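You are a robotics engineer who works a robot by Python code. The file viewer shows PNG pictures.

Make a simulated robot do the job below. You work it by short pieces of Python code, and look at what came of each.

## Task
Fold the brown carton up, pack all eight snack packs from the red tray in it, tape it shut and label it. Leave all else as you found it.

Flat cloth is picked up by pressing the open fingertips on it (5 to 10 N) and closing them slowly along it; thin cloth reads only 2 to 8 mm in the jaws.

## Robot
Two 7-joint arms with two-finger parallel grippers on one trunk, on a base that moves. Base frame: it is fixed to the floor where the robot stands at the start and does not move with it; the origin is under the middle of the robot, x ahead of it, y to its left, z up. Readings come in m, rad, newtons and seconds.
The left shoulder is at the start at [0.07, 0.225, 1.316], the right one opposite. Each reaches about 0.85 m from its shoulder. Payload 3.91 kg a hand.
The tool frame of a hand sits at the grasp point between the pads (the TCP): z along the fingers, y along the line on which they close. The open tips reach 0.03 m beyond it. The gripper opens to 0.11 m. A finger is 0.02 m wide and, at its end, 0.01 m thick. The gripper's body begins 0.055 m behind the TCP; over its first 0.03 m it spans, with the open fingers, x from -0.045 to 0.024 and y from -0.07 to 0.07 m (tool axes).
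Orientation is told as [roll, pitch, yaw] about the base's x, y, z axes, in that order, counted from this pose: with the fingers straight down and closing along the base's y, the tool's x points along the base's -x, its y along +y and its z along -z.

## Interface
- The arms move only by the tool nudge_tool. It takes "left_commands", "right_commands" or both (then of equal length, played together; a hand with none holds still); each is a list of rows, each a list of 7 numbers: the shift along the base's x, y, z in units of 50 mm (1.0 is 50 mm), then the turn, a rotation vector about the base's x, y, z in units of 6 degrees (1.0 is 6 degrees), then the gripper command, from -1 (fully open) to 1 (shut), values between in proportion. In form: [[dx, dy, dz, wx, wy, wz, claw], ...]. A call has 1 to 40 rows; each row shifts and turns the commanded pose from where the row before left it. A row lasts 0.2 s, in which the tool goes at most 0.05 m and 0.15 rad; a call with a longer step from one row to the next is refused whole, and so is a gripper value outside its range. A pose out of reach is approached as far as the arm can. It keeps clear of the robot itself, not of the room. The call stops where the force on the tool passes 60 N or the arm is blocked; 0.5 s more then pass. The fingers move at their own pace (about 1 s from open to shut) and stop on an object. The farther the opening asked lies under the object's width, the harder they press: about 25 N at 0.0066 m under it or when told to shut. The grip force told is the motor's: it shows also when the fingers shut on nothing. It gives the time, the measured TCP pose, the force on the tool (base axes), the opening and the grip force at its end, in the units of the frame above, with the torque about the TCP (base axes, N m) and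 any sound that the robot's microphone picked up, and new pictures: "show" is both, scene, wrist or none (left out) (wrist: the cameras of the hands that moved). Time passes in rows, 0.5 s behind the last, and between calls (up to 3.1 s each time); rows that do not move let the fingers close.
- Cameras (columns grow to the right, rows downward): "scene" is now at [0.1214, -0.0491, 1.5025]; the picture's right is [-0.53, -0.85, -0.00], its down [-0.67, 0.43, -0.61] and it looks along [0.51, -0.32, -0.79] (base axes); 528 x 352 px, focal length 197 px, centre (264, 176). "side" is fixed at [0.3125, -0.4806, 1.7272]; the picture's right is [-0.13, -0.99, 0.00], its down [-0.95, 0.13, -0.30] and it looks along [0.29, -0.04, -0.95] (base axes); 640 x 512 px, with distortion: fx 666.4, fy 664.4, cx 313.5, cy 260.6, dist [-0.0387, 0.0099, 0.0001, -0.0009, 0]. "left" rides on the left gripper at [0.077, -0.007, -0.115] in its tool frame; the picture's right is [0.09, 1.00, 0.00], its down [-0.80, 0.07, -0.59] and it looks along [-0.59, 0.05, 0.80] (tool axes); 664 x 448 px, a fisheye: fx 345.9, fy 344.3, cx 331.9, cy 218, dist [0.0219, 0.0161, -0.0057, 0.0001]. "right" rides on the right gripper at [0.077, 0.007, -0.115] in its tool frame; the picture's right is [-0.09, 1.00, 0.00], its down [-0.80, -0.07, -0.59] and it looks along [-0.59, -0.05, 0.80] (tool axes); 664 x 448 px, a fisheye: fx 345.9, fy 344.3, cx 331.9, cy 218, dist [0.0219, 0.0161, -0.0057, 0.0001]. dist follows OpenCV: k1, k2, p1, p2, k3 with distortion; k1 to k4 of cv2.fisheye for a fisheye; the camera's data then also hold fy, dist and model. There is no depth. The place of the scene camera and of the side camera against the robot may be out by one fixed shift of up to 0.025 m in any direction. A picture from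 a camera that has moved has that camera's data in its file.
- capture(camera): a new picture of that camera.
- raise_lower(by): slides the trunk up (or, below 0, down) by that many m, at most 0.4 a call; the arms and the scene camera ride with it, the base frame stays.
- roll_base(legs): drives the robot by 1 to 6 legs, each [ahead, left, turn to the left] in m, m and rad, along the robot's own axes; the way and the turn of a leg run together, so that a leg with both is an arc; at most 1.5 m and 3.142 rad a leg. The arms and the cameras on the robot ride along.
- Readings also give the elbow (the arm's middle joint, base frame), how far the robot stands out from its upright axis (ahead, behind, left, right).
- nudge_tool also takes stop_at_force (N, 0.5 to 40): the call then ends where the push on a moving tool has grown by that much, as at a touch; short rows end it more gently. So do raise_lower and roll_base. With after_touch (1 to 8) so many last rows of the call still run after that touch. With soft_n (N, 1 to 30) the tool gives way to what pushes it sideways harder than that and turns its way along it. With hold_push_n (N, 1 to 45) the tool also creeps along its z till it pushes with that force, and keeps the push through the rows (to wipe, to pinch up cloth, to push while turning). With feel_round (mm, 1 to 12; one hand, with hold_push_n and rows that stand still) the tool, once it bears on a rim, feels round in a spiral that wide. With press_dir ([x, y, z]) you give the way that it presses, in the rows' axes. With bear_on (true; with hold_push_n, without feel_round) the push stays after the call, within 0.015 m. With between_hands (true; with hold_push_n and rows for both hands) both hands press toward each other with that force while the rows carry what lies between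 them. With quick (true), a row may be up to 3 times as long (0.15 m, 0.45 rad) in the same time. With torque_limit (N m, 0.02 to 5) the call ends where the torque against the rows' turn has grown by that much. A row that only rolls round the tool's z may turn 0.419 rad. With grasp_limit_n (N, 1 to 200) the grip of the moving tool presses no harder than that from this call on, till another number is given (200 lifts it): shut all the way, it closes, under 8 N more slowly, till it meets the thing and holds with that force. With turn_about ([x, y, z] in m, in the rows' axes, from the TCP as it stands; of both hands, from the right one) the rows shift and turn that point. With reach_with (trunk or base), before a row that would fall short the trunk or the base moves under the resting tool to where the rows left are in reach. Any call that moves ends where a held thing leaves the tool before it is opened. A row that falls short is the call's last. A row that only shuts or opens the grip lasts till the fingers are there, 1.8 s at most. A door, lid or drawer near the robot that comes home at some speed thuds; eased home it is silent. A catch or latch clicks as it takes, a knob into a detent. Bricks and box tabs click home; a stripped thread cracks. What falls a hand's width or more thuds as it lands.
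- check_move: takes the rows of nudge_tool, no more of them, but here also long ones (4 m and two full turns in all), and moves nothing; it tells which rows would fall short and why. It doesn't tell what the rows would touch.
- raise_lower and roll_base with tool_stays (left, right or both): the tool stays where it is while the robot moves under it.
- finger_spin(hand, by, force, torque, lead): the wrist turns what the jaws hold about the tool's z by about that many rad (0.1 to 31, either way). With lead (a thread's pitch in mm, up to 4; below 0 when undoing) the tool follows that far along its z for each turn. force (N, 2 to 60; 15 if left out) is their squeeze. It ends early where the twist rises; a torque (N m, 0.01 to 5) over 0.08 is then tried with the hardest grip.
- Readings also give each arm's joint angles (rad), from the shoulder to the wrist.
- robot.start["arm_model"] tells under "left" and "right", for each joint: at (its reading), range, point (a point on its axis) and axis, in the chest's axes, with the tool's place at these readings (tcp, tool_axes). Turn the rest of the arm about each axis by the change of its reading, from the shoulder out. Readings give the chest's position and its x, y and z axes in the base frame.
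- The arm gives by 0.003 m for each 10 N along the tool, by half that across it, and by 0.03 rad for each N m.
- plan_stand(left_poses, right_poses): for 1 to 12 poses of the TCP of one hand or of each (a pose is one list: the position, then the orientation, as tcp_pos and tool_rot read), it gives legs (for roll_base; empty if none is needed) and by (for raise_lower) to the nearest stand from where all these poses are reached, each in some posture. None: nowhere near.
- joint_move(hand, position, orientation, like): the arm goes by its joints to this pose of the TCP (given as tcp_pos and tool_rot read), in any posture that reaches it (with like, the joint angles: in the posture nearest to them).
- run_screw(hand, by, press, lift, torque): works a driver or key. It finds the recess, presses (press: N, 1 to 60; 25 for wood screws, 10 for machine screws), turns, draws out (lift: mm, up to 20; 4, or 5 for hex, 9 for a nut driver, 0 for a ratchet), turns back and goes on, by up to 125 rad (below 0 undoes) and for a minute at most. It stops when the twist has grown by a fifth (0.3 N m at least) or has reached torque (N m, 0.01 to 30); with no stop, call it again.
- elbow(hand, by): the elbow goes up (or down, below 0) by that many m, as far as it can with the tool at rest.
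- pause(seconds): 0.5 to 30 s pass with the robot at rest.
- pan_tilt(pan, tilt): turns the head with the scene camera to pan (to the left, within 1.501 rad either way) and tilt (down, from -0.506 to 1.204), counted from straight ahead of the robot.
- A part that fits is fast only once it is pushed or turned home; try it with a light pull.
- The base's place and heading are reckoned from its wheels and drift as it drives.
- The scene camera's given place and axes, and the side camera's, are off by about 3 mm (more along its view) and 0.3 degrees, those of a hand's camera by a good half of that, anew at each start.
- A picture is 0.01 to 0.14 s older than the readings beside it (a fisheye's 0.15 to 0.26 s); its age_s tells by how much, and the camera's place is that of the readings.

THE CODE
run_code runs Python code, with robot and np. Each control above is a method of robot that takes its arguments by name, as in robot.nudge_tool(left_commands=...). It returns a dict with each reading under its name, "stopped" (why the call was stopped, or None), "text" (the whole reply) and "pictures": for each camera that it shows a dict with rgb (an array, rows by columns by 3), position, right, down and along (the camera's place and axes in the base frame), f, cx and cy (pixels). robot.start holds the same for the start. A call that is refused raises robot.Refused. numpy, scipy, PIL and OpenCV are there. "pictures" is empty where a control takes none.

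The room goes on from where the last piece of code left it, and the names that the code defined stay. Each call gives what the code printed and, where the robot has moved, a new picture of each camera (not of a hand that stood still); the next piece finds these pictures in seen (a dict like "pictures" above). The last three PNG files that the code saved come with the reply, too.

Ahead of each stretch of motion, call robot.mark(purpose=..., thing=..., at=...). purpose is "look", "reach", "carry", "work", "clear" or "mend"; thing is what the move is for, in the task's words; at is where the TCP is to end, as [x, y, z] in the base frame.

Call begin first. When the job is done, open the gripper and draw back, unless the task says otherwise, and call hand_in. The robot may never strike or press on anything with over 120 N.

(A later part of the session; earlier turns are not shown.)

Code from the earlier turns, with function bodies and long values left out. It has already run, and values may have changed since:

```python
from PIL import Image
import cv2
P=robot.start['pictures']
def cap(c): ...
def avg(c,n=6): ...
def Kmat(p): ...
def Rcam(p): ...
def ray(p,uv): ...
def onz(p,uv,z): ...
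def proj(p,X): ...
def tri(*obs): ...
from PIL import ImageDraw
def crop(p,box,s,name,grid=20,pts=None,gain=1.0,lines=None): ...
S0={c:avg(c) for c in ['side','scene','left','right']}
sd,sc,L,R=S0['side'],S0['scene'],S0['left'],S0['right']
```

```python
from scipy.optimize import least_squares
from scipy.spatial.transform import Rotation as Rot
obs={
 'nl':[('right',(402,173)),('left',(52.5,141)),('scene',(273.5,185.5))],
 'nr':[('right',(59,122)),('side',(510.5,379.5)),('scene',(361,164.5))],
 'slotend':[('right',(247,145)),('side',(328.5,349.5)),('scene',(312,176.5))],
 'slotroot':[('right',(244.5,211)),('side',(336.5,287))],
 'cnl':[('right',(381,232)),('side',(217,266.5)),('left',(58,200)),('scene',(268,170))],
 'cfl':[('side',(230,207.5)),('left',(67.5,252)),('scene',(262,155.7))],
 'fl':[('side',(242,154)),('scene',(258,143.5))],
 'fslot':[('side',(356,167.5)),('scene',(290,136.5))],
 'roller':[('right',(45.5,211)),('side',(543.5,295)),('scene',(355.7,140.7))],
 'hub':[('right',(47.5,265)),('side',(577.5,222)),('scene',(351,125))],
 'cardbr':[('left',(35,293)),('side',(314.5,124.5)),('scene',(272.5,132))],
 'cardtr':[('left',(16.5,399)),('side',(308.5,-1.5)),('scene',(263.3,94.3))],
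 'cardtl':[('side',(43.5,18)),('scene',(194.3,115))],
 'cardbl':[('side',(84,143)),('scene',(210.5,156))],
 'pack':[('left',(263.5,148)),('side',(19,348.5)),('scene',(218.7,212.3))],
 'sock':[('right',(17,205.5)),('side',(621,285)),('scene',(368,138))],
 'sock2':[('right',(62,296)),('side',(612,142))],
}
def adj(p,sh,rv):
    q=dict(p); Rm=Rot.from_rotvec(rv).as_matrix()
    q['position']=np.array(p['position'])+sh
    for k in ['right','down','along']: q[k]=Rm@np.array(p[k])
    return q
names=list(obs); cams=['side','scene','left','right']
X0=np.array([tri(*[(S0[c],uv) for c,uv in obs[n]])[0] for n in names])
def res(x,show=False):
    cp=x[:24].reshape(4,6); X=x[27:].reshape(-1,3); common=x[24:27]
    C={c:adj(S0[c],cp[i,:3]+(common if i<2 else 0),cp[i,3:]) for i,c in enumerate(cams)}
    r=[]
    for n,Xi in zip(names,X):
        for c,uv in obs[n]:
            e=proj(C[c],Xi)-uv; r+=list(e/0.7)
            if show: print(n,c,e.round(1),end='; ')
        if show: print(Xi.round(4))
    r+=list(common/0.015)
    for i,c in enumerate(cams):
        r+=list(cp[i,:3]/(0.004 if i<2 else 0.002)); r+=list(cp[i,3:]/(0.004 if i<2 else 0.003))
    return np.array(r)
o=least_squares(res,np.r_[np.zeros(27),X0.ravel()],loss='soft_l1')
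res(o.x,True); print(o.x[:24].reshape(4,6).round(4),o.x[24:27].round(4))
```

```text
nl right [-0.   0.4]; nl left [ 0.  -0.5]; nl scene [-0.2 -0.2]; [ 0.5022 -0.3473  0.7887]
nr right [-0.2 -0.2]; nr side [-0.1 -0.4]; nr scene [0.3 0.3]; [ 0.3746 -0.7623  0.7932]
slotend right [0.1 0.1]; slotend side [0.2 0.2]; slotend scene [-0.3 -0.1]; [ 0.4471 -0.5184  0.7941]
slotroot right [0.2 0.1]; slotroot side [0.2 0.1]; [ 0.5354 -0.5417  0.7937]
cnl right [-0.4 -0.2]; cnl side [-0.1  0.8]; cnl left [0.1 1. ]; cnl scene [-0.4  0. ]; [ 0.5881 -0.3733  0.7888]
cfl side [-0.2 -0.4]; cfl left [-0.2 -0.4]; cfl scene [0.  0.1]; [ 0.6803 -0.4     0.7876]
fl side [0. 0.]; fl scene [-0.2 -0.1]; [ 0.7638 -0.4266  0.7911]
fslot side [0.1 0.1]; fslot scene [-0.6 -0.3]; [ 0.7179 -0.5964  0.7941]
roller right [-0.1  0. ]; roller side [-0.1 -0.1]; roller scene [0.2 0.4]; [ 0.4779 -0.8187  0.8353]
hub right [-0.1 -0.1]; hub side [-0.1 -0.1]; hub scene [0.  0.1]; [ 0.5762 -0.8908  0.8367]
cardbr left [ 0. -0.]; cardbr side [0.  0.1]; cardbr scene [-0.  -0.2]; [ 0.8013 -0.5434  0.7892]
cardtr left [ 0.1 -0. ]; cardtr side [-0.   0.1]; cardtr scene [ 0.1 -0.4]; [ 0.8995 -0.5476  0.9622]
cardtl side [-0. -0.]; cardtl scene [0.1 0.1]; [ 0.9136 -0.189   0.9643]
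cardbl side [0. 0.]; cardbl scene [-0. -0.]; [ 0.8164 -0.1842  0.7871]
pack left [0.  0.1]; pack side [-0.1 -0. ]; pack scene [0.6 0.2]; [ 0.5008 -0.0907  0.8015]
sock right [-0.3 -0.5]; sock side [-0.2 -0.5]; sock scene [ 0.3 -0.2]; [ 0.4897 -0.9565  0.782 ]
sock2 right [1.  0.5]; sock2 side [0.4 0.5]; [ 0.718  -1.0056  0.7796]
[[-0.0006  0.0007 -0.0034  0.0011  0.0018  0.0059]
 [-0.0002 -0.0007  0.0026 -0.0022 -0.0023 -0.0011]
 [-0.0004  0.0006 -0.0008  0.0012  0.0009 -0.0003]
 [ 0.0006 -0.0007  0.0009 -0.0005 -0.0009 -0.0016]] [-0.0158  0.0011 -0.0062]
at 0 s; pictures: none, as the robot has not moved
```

```python
cp=o.x[:24].reshape(4,6); common=o.x[24:27]
CAL={c:(cp[i,:3]+(common if i<2 else 0),cp[i,3:]) for i,c in enumerate(cams)}
C0={c:adj(S0[c],*CAL[c]) for c in cams}
sd,sc,L,R=C0['side'],C0['scene'],C0['left'],C0['right']
np.set_printoptions(precision=4,suppress=True,linewidth=160)
ZT=0.781
print('front edge',onz(sd,[(10,379),(100,379),(320,374),(600,369)],ZT), onz(R,[(10,134),(300,117),(500,122)],ZT),onz(L,[(300,112),(575,178)],ZT))
print('back edge',onz(sd,[(10,12),(350,3)],ZT),onz(sc,[(117,149),(190,128),(280,104)],ZT))
print('carton',onz(sd,[(242,154),(230,207.5),(217,266.5)],0.789),onz(sd,[(356,167.5),(347.5,222.5),(336.5,287),(328.5,349.5),(525.5,192.5),(523,249.5),(518,317),(510.5,379.5)],0.794))
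print('tray',onz(sd,[(49,122),(32,358)],0.80),onz(sc,[(132,175),(141,248)],0.80))
print('label holder',onz(sc,[(137.5,169.5)],ZT))
for z in (0.83,0.85,0.87): print(z,onz(sc,[(126,145),(151.5,136.5),(156,149.5),(129,160),(130.5,146),(148.5,140.5),(154,156),(135.5,162.5)],z))
print('gun',onz(sd,[(531.5,110.5),(543.5,110),(554.5,186),(542.5,188)],0.825),onz(sd,[(526.5,120),(535,196),(531.5,249),(531.5,290)],0.785))
crop(S0['side'],(490,95,630,325),6.5,'a.png',grid=10,gain=1.5)
crop(S0['right'],(0,170,120,320),9,'b.png',grid=10,gain=1.5)
crop(S0['scene'],(0,0,528,352),3,'c.png',grid=50,gain=1.2)
```

```text
front edge [[ 0.4633 -0.0693  0.781 ]
 [ 0.4479 -0.1958  0.781 ]
 [ 0.4167 -0.5024  0.781 ]
 [ 0.373  -0.8955  0.781 ]] [[ 0.3721 -0.8841  0.781 ]
 [ 0.426  -0.4573  0.781 ]
 [ 0.4442 -0.2283  0.781 ]] [[ 0.4707 -0.0598  0.781 ]
 [ 0.5059  0.265   0.781 ]]
back edge [[ 1.084  -0.0619  0.781 ]
 [ 1.0267 -0.6323  0.781 ]] [[ 1.1271  0.2018  0.781 ]
 [ 1.0876 -0.1732  0.781 ]
 [ 1.0088 -0.741   0.781 ]]
carton [[ 0.765  -0.4265  0.789 ]
 [ 0.6791 -0.4004  0.789 ]
 [ 0.5893 -0.3734  0.789 ]] [[ 0.7182 -0.5963  0.794 ]
 [ 0.6314 -0.5709  0.794 ]
 [ 0.5356 -0.5414  0.794 ]
 [ 0.4474 -0.5182  0.794 ]
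 [ 0.6458 -0.8439  0.794 ]
 [ 0.5575 -0.8203  0.794 ]
 [ 0.4593 -0.7912  0.794 ]
 [ 0.374  -0.7621  0.794 ]]
tray [[ 0.8529 -0.1346  0.8   ]
 [ 0.4855 -0.1082  0.8   ]] [[0.8839 0.163  0.8   ]
 [0.5226 0.1978 0.8   ]]
label holder [0.9261 0.1405 0.781 ]
0.83 [[1.0638 0.1434 0.83  ]
 [1.0607 0.0232 0.83  ]
 [0.9533 0.0274 0.83  ]
 [0.9504 0.149  0.83  ]
 [1.0445 0.1261 0.83  ]
 [1.0381 0.043  0.83  ]
 [0.9147 0.046  0.83  ]
 [0.9183 0.1269 0.83  ]]
0.85 [[1.0351 0.1377 0.85  ]
 [1.0322 0.0211 0.85  ]
 [0.928  0.0251 0.85  ]
 [0.9252 0.1431 0.85  ]
 [1.0164 0.1209 0.85  ]
 [1.0102 0.0403 0.85  ]
 [0.8905 0.0432 0.85  ]
 [0.894  0.1216 0.85  ]]
0.87 [[1.0065 0.1319 0.87  ]
 [1.0036 0.0189 0.87  ]
 [0.9026 0.0229 0.87  ]
 [0.8999 0.1371 0.87  ]
 [0.9884 0.1157 0.87  ]
 [0.9823 0.0375 0.87  ]
 [0.8663 0.0404 0.87  ]
 [0.8697 0.1164 0.87  ]]
gun [[ 0.7653 -0.8708  0.825 ]
 [ 0.764  -0.8893  0.825 ]
 [ 0.6389 -0.8763  0.825 ]
 [ 0.638  -0.858   0.825 ]] [[ 0.7707 -0.8766  0.785 ]
 [ 0.6418 -0.8606  0.785 ]
 [ 0.5593 -0.8363  0.785 ]
 [ 0.4977 -0.8225  0.785 ]]
at 0 s; pictures: a.png, b.png, c.png
```

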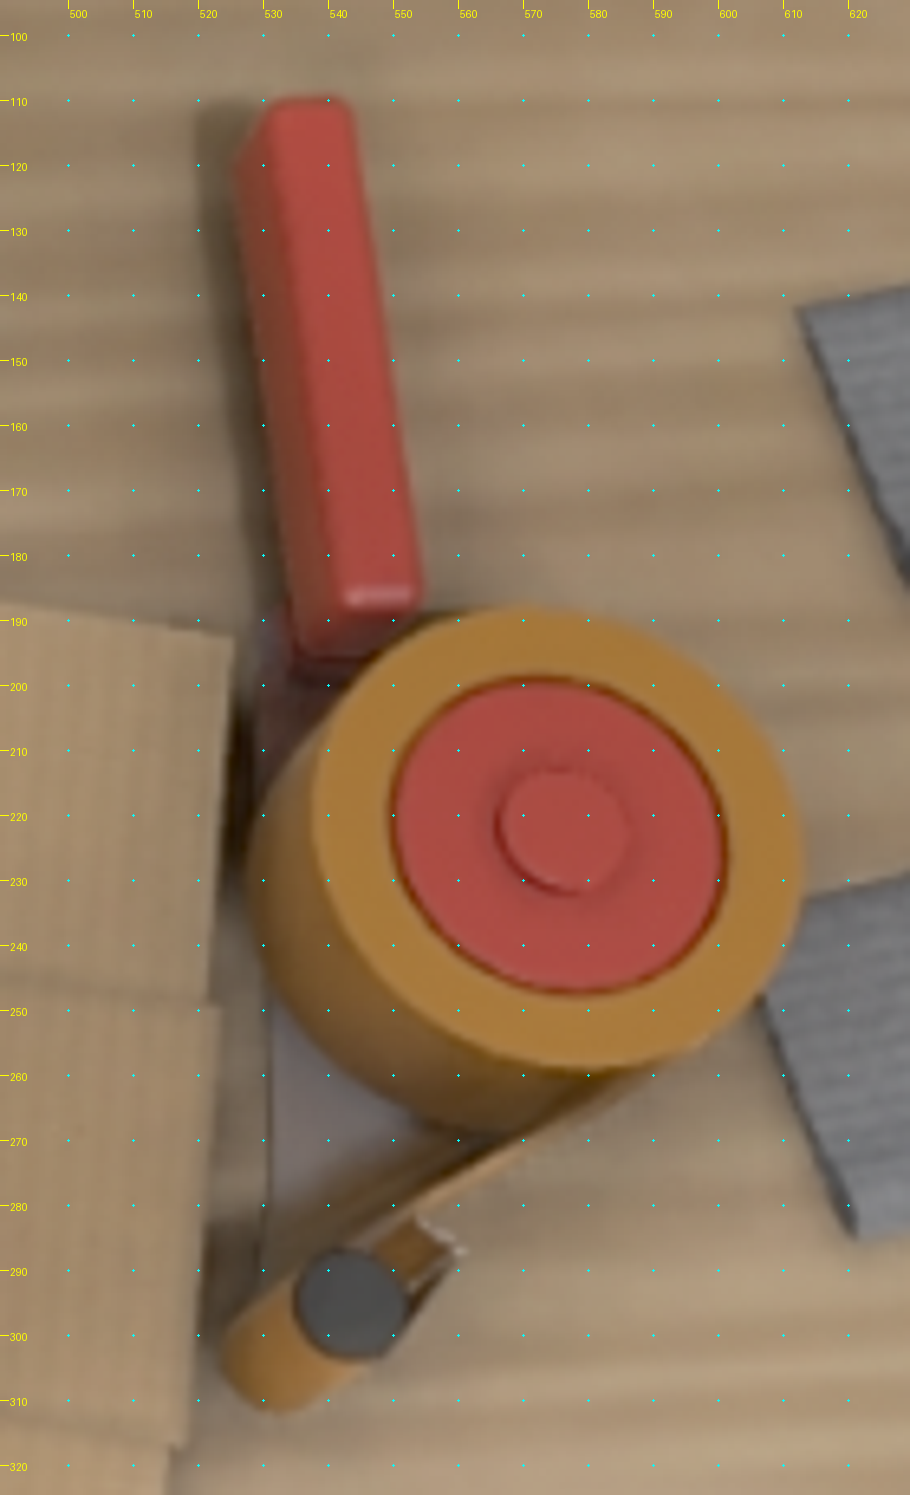

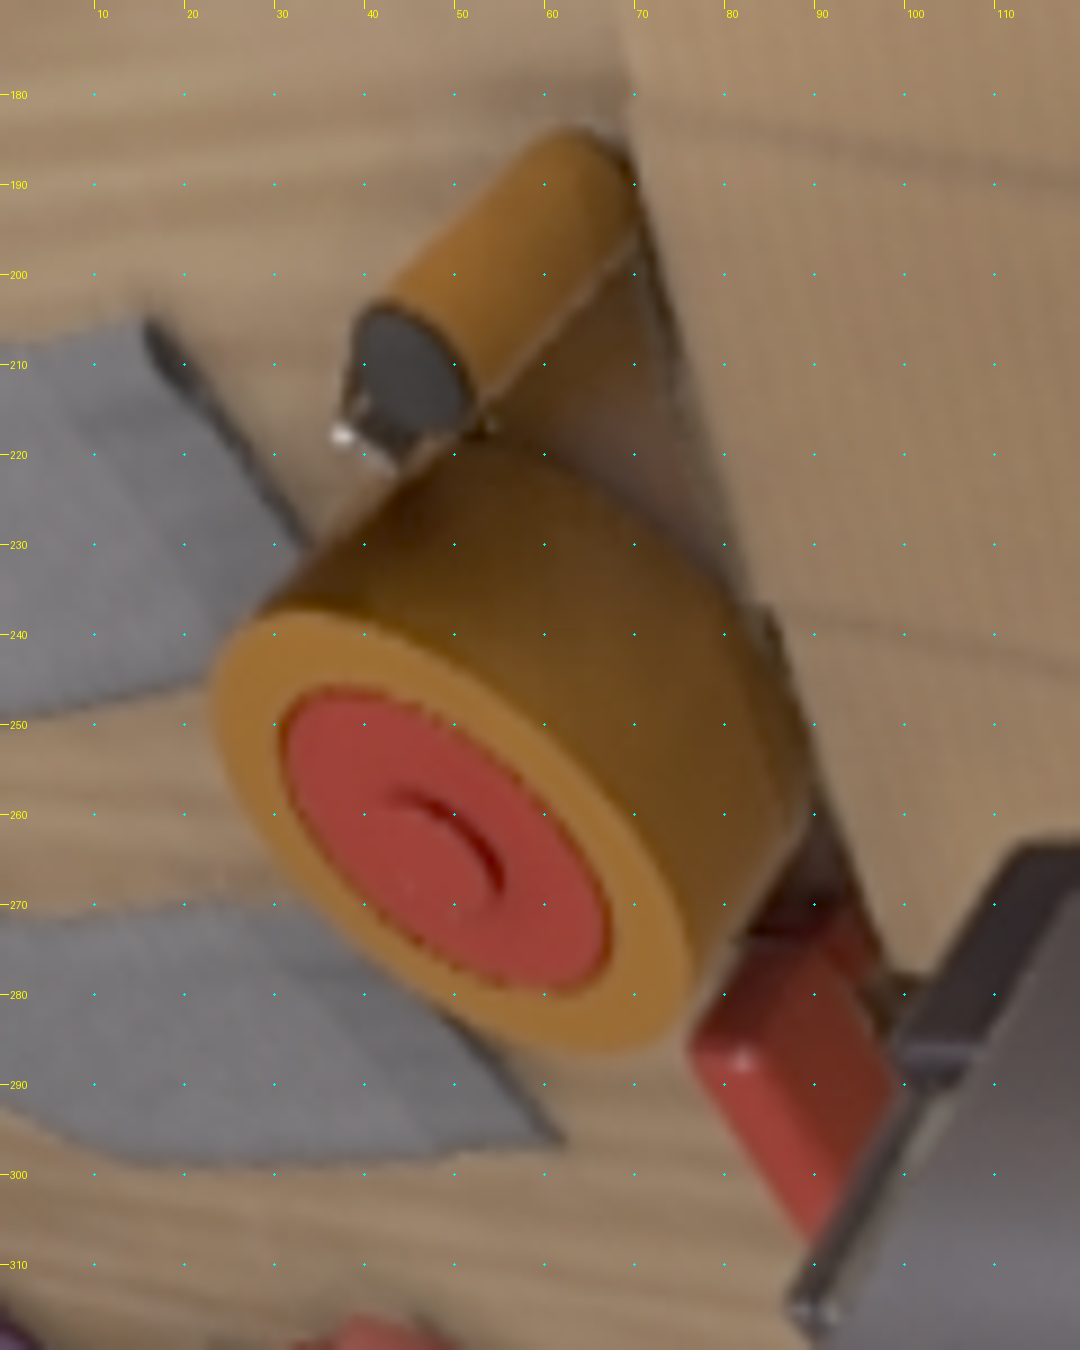

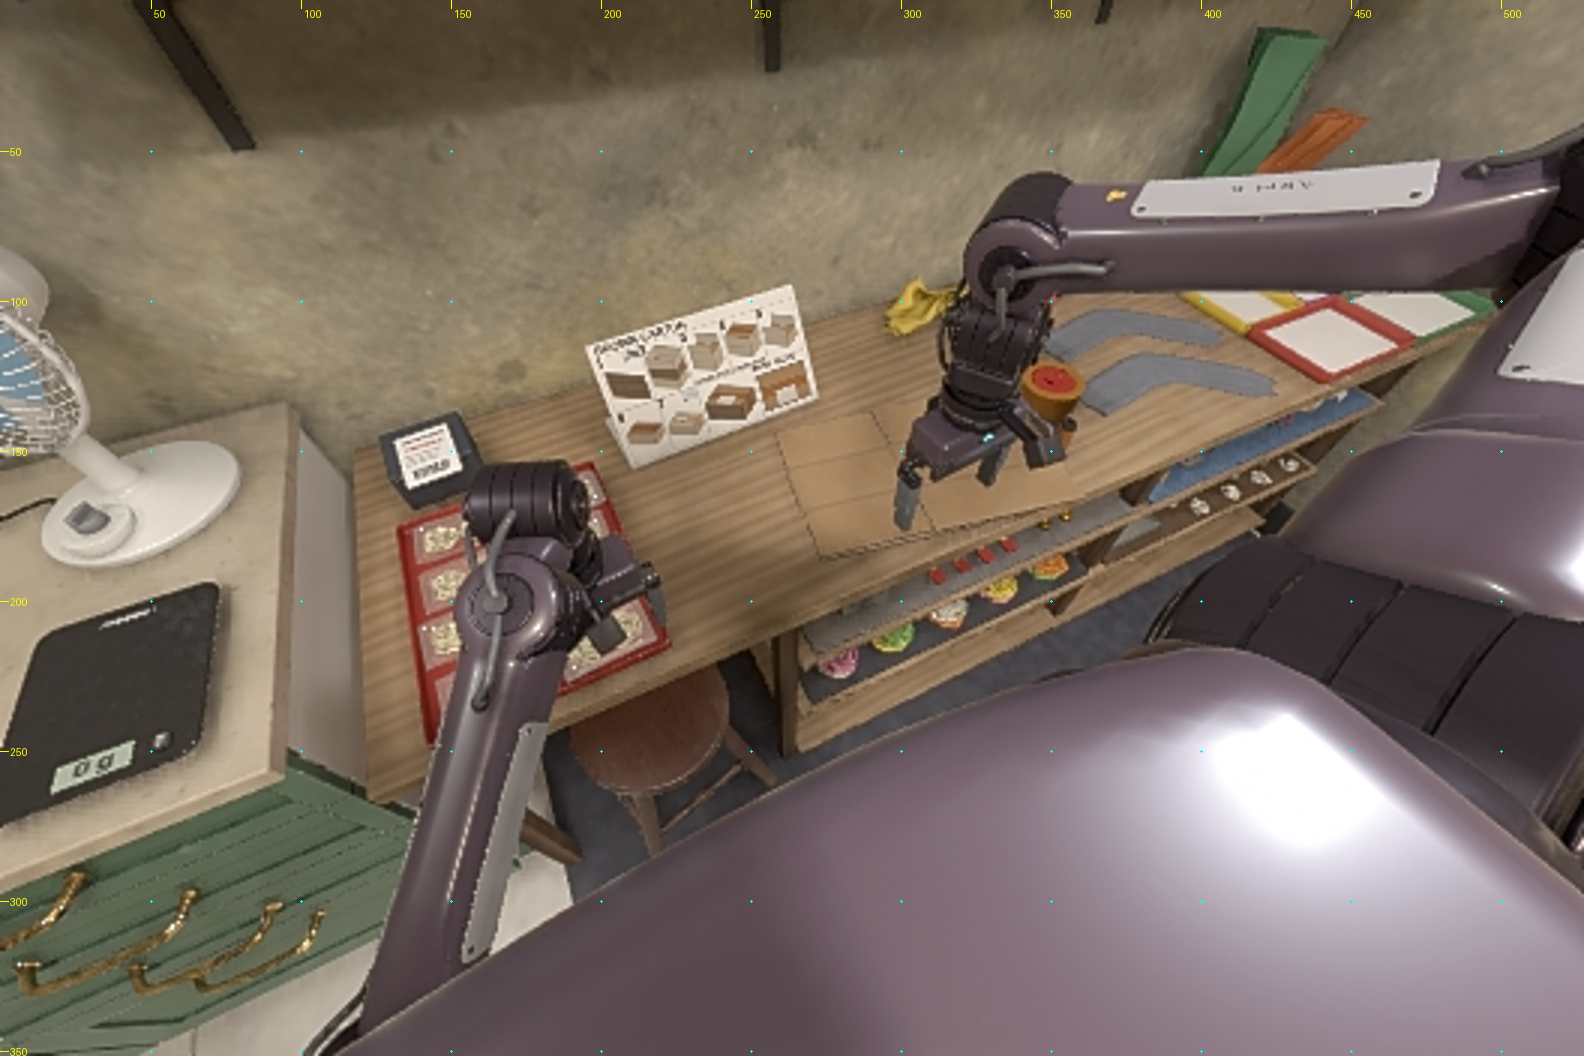

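```python
aT=np.radians(-6.3); RT=Rot.from_euler('z',aT).as_matrix(); OT=np.array([0.4213,-0.46,0.0])
def T2B(p): return np.array(p,float)@RT.T+OT
def B2T(p): return (np.array(p,float)-OT)@RT
R0=np.diag([-1.,1,-1])
def rpy2R(r): return Rot.from_euler('xyz',r).as_matrix()@R0
def R2rpy(Rm): return Rot.from_matrix(Rm@R0).as_euler('xyz')
def unit(v): v=np.array(v,float); return v/np.linalg.norm(v)
def ori(z,x):
    z=unit(z); x=np.array(x,float); x=unit(x-z*(x@z)); return np.c_[x,np.cross(z,x),z]
def Rx(d): return Rot.from_euler('x',d,degrees=True).as_matrix()
def Ry(d): return Rot.from_euler('y',d,degrees=True).as_matrix()
def Rz(d): return Rot.from_euler('z',d,degrees=True).as_matrix()
AM=robot.start['arm_model']
def rodr(a,t):
    K=np.array([[0,-a[2],a[1]],[a[2],0,-a[0]],[-a[1],a[0],0]]); return np.eye(3)+np.sin(t)*K+(1-np.cos(t))*K@K
ARM={h:dict(at=np.array(m['at']),rg=np.array(m['range']),pt=np.array(m['point']),ax=np.array([unit(a) for a in m['axis']]),tcp=np.array(m['tcp']),R=Rot.from_matrix(np.array(m['tool_axes']).T).as_matrix()) for h,m in AM.items()}
def fk(h,q):
    m=ARM[h]; Rm=np.eye(3); t=np.zeros(3); pts=[];axs=[]
    for i in range(7):
        p=Rm@m['pt'][i]+t; a=Rm@m['ax'][i]; pts.append(p); axs.append(a)
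        Ri=rodr(a,q[i]-m['at'][i]); Rm=Ri@Rm; t=Ri@(t-p)+p
    return Rm@m['tcp']+t,Rm@m['R'],np.array(pts),np.array(axs)
def ik(h,p,Rm,q0,it=60,center=0.05):
    rg=ARM[h]['rg']; q=np.array(q0,float); mid=rg.mean(1); hw=(rg[:,1]-rg[:,0])/2
    for k in range(it):
        P,Q,pts,axs=fk(h,q); e=np.r_[p-P,0.3*Rot.from_matrix(Rm@Q.T).as_rotvec()]
        J=np.r_[np.cross(axs,P-pts).T,0.3*axs.T]
        s=(q-mid)/hw; w=np.ones(7)
        for _ in range(2):
            Jw=J*w; Ji=Jw.T@np.linalg.inv(Jw@Jw.T+1e-4*np.eye(6)); dq=w*(Ji@e)
            hit=((q+dq>rg[:,1])|(q+dq<rg[:,0]))
            if not hit.any(): break
            w[hit]=0.02
        if k<it-8: dq+=(np.eye(7)-np.linalg.pinv(J)@J)@(-center*8*s**5)
        n=np.abs(dq).max()
        if n>0.3: dq*=0.3/n
        q=np.clip(q+dq,rg[:,0],rg[:,1])
    P,Q,pts,axs=fk(h,q); err=np.linalg.norm(p-P)+0.3*np.linalg.norm(Rot.from_matrix(Rm@Q.T).as_rotvec())
    return q,err,np.minimum(q-rg[:,0],rg[:,1]-q).min(),pts
QN={'left':[0.3,0.7,-0.6,1.5,0,-1.0,0],'right':[0.3,0.7,0.6,1.5,0,-1.0,0]}
rng=np.random.default_rng(0)
def best(h,pT,Rm,chest,n=6):
    out=[]
    for i in range(n):
        rg=ARM[h]['rg']; q0=np.clip(np.array(QN[h])+(rng.normal(0,.6,7) if i else 0),rg[:,0],rg[:,1])
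        if i: q0[6]=rng.uniform(-2.5,2.5)
        q,e,mg,pts=ik(h,np.array(pT)-chest,Rm,q0); out.append((e>0.003,-mg if e<=0.003 else e,q,e,mg,pts[3]+chest))
    out.sort(key=lambda a:a[:2]); return out[0][2:]
print(B2T([[0.634,-0.387,0],[0.508,-0.806,0],[0.478,-0.819,0],[0.8013,-0.5434,0],[0.8164,-0.1842,0],[0.4855,-0.1082,0],[0.8839,0.163,0],[0.89,0.08,0]]))
tests=[('left',[0.15,0.2,0.81],Rx(-25)@R0),('right',[0.15,-0.28,0.81],R0),('right',[0.15,0.02,0.94],Rx(50)@R0),
('left',[0.03,0.16,0.88],Ry(-75)@R0),('right',[0.03,-0.09,0.88],Ry(-75)@R0),('left',[0.14,0.16,1.06],Ry(15)@R0),('right',[0.14,-0.09,1.06],Ry(15)@R0),
('right',[0.29,-0.385,0.82],Rz(0)@R0),
('right',[0.30,-0.01,1.12],ori([0,1,0],[0,0,-1])),('right',[-0.08,-0.01,1.0],Ry(-45)@ori([0,1,0],[0,0,-1])),
('right',[0.15,-0.12,0.89],ori([0,1,0],[0,0,-1])),('right',[0.15,-0.12,0.86],ori([0,1,0],[0,0,1])),('left',[0.15,0.12,0.89],ori([0,-1,0],[0,0,-1])),('left',[0.15,0.12,0.86],ori([0,-1,0],[0,0,1]))]
for cz in (1.32,1.22,1.12):
    print('chest z',cz)
    for h,p,Rm in tests:
        q,e,mg,el=best(h,p,Rm,np.array([-0.345,0,cz]),4); print(h,p,'err %.3f mg %.2f'%(e,mg),q.round(2),el.round(2))
```

```text
[[ 0.2034  0.0959  0.    ]
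 [ 0.1241 -0.3344  0.    ]
 [ 0.0958 -0.3506  0.    ]
 [ 0.3869 -0.0412  0.    ]
 [ 0.3624  0.3175  0.    ]
 [ 0.0252  0.3567  0.    ]
 [ 0.3914  0.67    0.    ]
 [ 0.4066  0.5882  0.    ]]
chest z 1.32
left [0.15, 0.2, 0.81] err 0.000 mg 0.44 [ 0.85  0.74 -1.28  1.2  -1.02  0.03  1.85] [-0.09  0.41  1.17]
right [0.15, -0.28, 0.81] err 0.000 mg 0.47 [ 0.21  0.08  0.23  1.32 -0.8  -1.54  0.56] [-0.19 -0.25  1.03]
right [0.15, 0.02, 0.94] err 0.000 mg 0.24 [ 0.61  0.39 -0.7   1.37 -1.22 -0.14  1.95] [-0.1  -0.32  1.09]
left [0.03, 0.16, 0.88] err 0.000 mg 0.63 [-0.51  0.49 -0.73  1.88  0.82  0.01  0.27] [-0.39  0.36  1.07]
right [0.03, -0.09, 0.88] err 0.000 mg 0.56 [-0.43  0.33 -0.86  1.8   0.9   0.02  0.15] [-0.38 -0.31  1.05]
left [0.14, 0.16, 1.06] err 0.000 mg 0.12 [ 1.93  0.44 -2.13  1.51 -1.35  0.57  2.55] [-0.01  0.34  1.41]
right [0.14, -0.09, 1.06] err 0.155 mg 0.00 [ 0.28 -0.23 -0.14  1.71 -0.22 -2.01  0.41] [-0.17 -0.15  1.04]
right [0.29, -0.385, 0.82] err 0.000 mg 0.20 [ 0.94  0.23  0.16  0.24 -0.01 -1.19 -0.27] [-0.02 -0.29  1.16]
right [0.3, -0.01, 1.12] err 0.000 mg 0.82 [ 1.17  0.42 -1.24  0.86 -0.65  1.06  0.72] [-0.01 -0.33  1.21]
right [-0.08, -0.01, 1.0] err 0.000 mg 0.45 [-0.18  0.89 -0.62  2.06 -0.64  0.54 -0.51] [-0.29 -0.45  1.12]
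right [0.15, -0.12, 0.89] err 0.000 mg 0.73 [ 0.76  0.6  -1.36  0.84 -0.66  1.28  0.24] [-0.09 -0.38  1.13]
right [0.15, -0.12, 0.86] err 0.000 mg 0.59 [ 0.71  0.48 -1.69  0.62  0.64  1.39 -1.85] [-0.09 -0.34  1.11]
left [0.15, 0.12, 0.89] err 0.000 mg 0.73 [ 0.76  0.6  -1.35  0.84 -0.68  1.27  0.23] [-0.09  0.38  1.13]
left [0.15, 0.12, 0.86] err 0.000 mg 0.60 [ 0.72  0.48 -1.7   0.64  0.63  1.38 -1.86] [-0.09  0.35  1.11]
chest z 1.22
left [0.15, 0.2, 0.81] err 0.000 mg 0.10 [ 0.25 -0.22  0.24  1.6   0.52 -1.91 -0.67] [-0.18  0.17  0.94]
right [0.15, -0.28, 0.81] err 0.000 mg 0.17 [ 0.18  0.02  0.14  1.66 -0.04 -1.83 -0.11] [-0.2  -0.23  0.93]
right [0.15, 0.02, 0.94] err 0.000 mg 0.41 [ 0.99  0.62 -1.08  1.63 -1.05  0.12  2.38] [-0.05 -0.38  1.08]
left [0.03, 0.16, 0.88] err 0.000 mg 0.29 [-0.45  0.69 -0.89  2.23  1.03 -0.21  0.14] [-0.36  0.41  0.99]
right [0.03, -0.09, 0.88] err 0.000 mg 0.36 [-0.46  0.4  -0.92  2.15  0.99 -0.14 -0.08] [-0.39 -0.33  0.96]
left [0.14, 0.16, 1.06] err 0.000 mg 0.09 [ 2.22  0.38 -2.25  1.53 -1.38  0.83  2.51] [-0.04  0.32  1.38]
right [0.14, -0.09, 1.06] err 0.165 mg 0.00 [ 1.52 -0.19  0.45  0.03 -1.   -2.01  1.24] [ 0.03 -0.17  1.22]
right [0.29, -0.385, 0.82] err 0.000 mg 0.51 [ 0.88  0.31  0.18  0.61 -0.86 -1.49  0.5 ] [-0.04 -0.32  1.05]
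right [0.3, -0.01, 1.12] err 0.000 mg 0.77 [ 1.26  0.5  -1.13  1.04 -0.7   0.96  0.87] [-0.01 -0.35  1.14]
right [-0.08, -0.01, 1.0] err 0.000 mg 0.16 [-0.29  0.93 -0.34  2.35 -0.68  0.44 -0.25] [-0.31 -0.46  1.04]
right [0.15, -0.12, 0.89] err 0.000 mg 0.77 [ 0.7   0.83 -1.09  1.29 -0.7   1.07  0.42] [-0.13 -0.43  1.06]
right [0.15, -0.12, 0.86] err 0.000 mg 0.85 [ 0.92  0.84 -1.7   1.25  0.22  1.16 -2.11] [-0.1  -0.43  1.09]
left [0.15, 0.12, 0.89] err 0.000 mg 0.89 [ 0.85  0.9  -1.45  1.35 -0.18  1.11  0.79] [-0.12  0.45  1.09]
left [0.15, 0.12, 0.86] err 0.000 mg 0.80 [ 0.95  0.83 -1.76  1.24  0.32  1.15 -2.05] [-0.1   0.43  1.09]
chest z 1.12
left [0.15, 0.2, 0.81] err 0.047 mg 0.00 [ 0.29 -0.36  0.38  1.81 -0.05 -2.01 -0.22] [-0.17  0.13  0.85]
right [0.15, -0.28, 0.81] err 0.000 mg 0.14 [ 1.73  0.9  -1.93  1.67 -1.33  0.07  2.33] [-0.07 -0.45  1.14]
right [0.15, 0.02, 0.94] err 0.000 mg 0.36 [ 1.22  0.66 -1.1   1.73 -1.11  0.23  2.61] [-0.03 -0.39  1.04]
left [0.03, 0.16, 0.88] err 0.002 mg 0.00 [ 0.01  0.85 -1.35  2.51  1.47 -0.44 -0.09] [-0.27  0.44  0.91]
right [0.03, -0.09, 0.88] err 0.000 mg 0.07 [-0.48  0.31 -0.96  2.44  1.05 -0.25 -0.43] [-0.4  -0.3   0.86]
left [0.14, 0.16, 1.06] err 0.000 mg 0.06 [ 2.49  0.19 -2.47  1.44 -1.4   1.18  2.35] [-0.08  0.27  1.34]
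right [0.14, -0.09, 1.06] err 0.227 mg 0.00 [ 1.73 -0.21  0.5   0.03 -0.83 -2.01  1.15] [ 0.02 -0.17  1.18]
right [0.29, -0.385, 0.82] err 0.000 mg 0.14 [ 0.84  0.18  0.35  0.99 -0.5  -1.86  0.11] [-0.04 -0.29  0.94]
right [0.3, -0.01, 1.12] err 0.000 mg 0.77 [ 1.41  0.53 -1.11  1.09 -0.7   0.93  1.06] [-0.01 -0.36  1.08]
right [-0.08, -0.01, 1.0] err 0.014 mg 0.00 [-0.19  0.24  0.17  2.51 -1.47  0.29  0.01] [-0.31 -0.3   0.83]
right [0.15, -0.12, 0.89] err 0.000 mg 0.78 [ 0.67  0.97 -0.89  1.57 -0.68  0.97  0.66] [-0.15 -0.46  0.98]
right [0.15, -0.12, 0.86] err 0.000 mg 0.88 [ 1.09  1.03 -1.68  1.55  0.12  1.05 -2.05] [-0.12 -0.47  1.04]
left [0.15, 0.12, 0.89] err 0.000 mg 0.81 [ 0.68  0.97 -0.91  1.58 -0.65  0.97  0.68] [-0.15  0.46  0.98]
left [0.15, 0.12, 0.86] err 0.000 mg 0.92 [ 1.07  1.03 -1.64  1.55  0.07  1.05 -2.07] [-0.12  0.47  1.03]
at 0 s; pictures: none, as the robot has not moved
```

```python
ST=dict(robot.start)
def upd(r,pr=True):
    global ST
    for k,v in r.items():
        if k not in ('pictures',): ST[k]=v
    if pr:
        s='t=%.1f stopped=%s'%(r.get('clock',-1),r.get('stopped'))
        for h in ('left','right'):
            if h+'_tcp_pos' in r:
                p,Rm=pose(h); s+='\n %s p=%s z=%s x=%s F=%s M=%s w=%.4f g=%.1f q=%s'%(h[0],p.round(4),Rm[:,2].round(2),Rm[:,0].round(2),(np.array(r[h+'_force'])@RT).round(1),(np.array(r[h+'_wrist_torque'])@RT).round(2),r[h+'_grip_width'],r[h+'_grip_force'],np.round(r[h+'_joint angles'],2))
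        print(s)
        ex=[l for l in r['text'].split('\n') if not any(l.startswith(a) for a in ('left_','right_','clock','trunk','robot x','stands','chest','head pan'))]
        if ex: print(' |',' '.join(ex))
    return r
def pose(h): return B2T(ST[h+'_tcp_pos']), RT.T@rpy2R(ST[h+'_tool_rot'])
def drive(xT,yT,hdT=0.0,**kw):
    x,y,h=ST['robot x, y, heading']; tgt=T2B([xT,yT,0])[:2]; th=aT+np.radians(hdT)-h
    d=Rot.from_euler('z',-h).as_matrix()[:2,:2]@(tgt-[x,y])
    if abs(th)>1e-4:
        V=np.array([[np.sin(th),-(1-np.cos(th))],[1-np.cos(th),np.sin(th)]])/th; d=np.linalg.solve(V,d)
    r=upd(robot.roll_base(legs=[[float(d[0]),float(d[1]),float(th)]],**kw))
    x,y,h=r['robot x, y, heading']; print('base T',B2T([x,y,0])[:2],np.degrees(h-aT),'chest',B2T(r['chest position']),r['stands out']); return r
def mark(purpose,thing,atT): robot.mark(purpose=purpose,thing=thing,at=[float(v) for v in T2B(atT)])
mark('reach','brown carton',[0.14,-0.2,0.83])
drive(-0.35,0.02)
upd(robot.pan_tilt(pan=0.0,tilt=0.85))
```

```text
t=3.3 stopped=None
 l p=[ 0.0896 -0.0067  0.9765] z=[ 0.  0. -1.] x=[-1.   -0.01 -0.  ] F=[ 0.1 -0.4 -1. ] M=[-0.02  0.01  0.02] w=0.1097 g=0.1 q=[ 0.3  -0.13 -0.66  1.66  0.2  -1.98  0.48]
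 r p=[ 0.0299 -0.3903  1.0227] z=[ 0.  0. -1.] x=[-1.   -0.01 -0.  ] F=[0.3 0.  0.2] M=[ 0.03  0.01 -0.01] w=0.1097 g=0.0 q=[-0.52  1.81  0.26  1.96 -1.25  0.09  2.07]
base T [-0.3481  0.0236] 0.6277178282048499 chest [-0.3529  0.022   1.3175] [0.49, 0.266, 0.285, 0.59]
t=4.6 stopped=None
 l p=[ 0.0895 -0.0062  0.9766] z=[ 0.  0. -1.] x=[-1.   -0.01 -0.  ] F=[-0.4 -0.4 -0.1] M=[-0.02 -0.01 -0.04] w=0.1097 g=0.1 q=[ 0.3  -0.13 -0.66  1.66  0.2  -1.98  0.48]
 r p=[ 0.0299 -0.3898  1.023 ] z=[ 0.  0. -1.] x=[-1.   -0.01 -0.  ] F=[-0.2 -0.2  0.7] M=[ 0.02 -0.02  0.03] w=0.1097 g=0.2 q=[-0.52  1.81  0.26  1.96 -1.25  0.09  2.07]
at 5 s; pictures: scene, right, left, side
```

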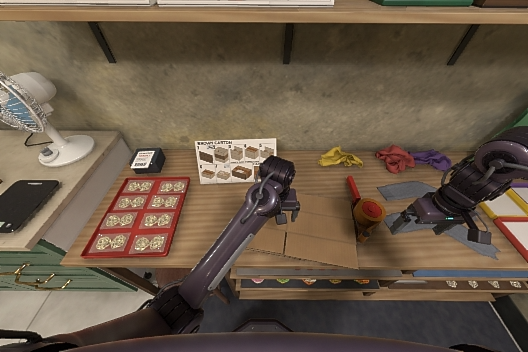

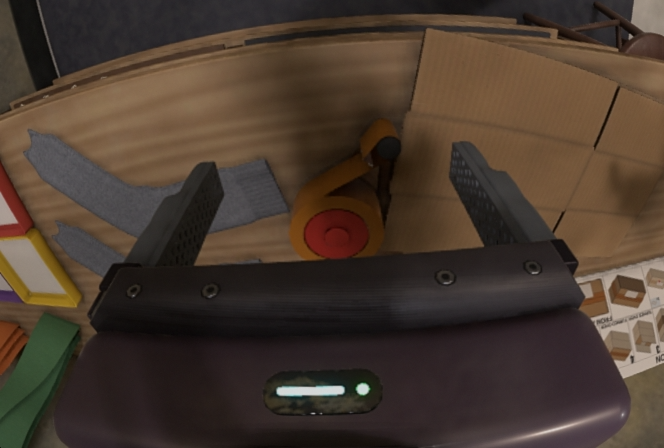

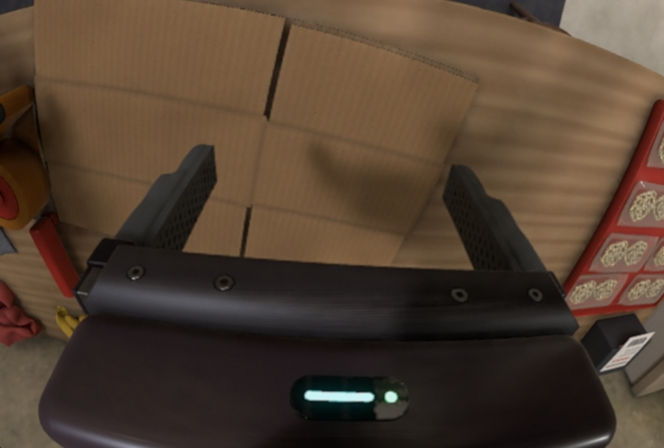

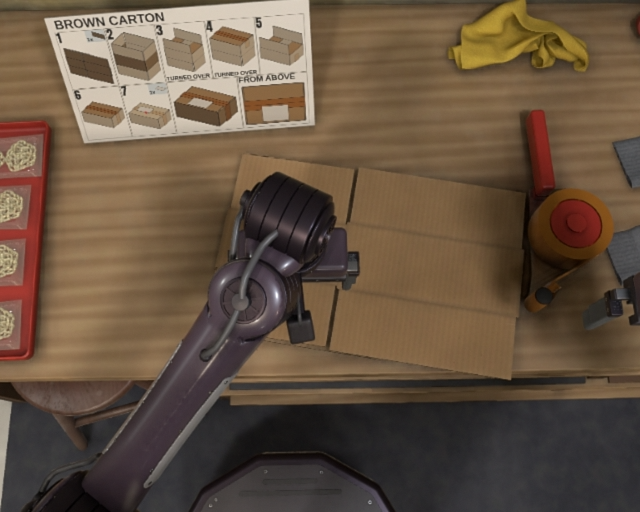

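```python
S1={c:avg(c,8) for c in cams}
crop(S1['right'],(270,100,430,270),8,'a.png',grid=10,gain=1.7)
crop(S1['left'],(0,0,500,330),3,'b.png',grid=20,gain=1.4)
crop(S1['scene'],(60,120,440,290),4,'c.png',grid=20,gain=1.2)
```

```text
at 5 s; pictures: a.png, b.png, c.png
```

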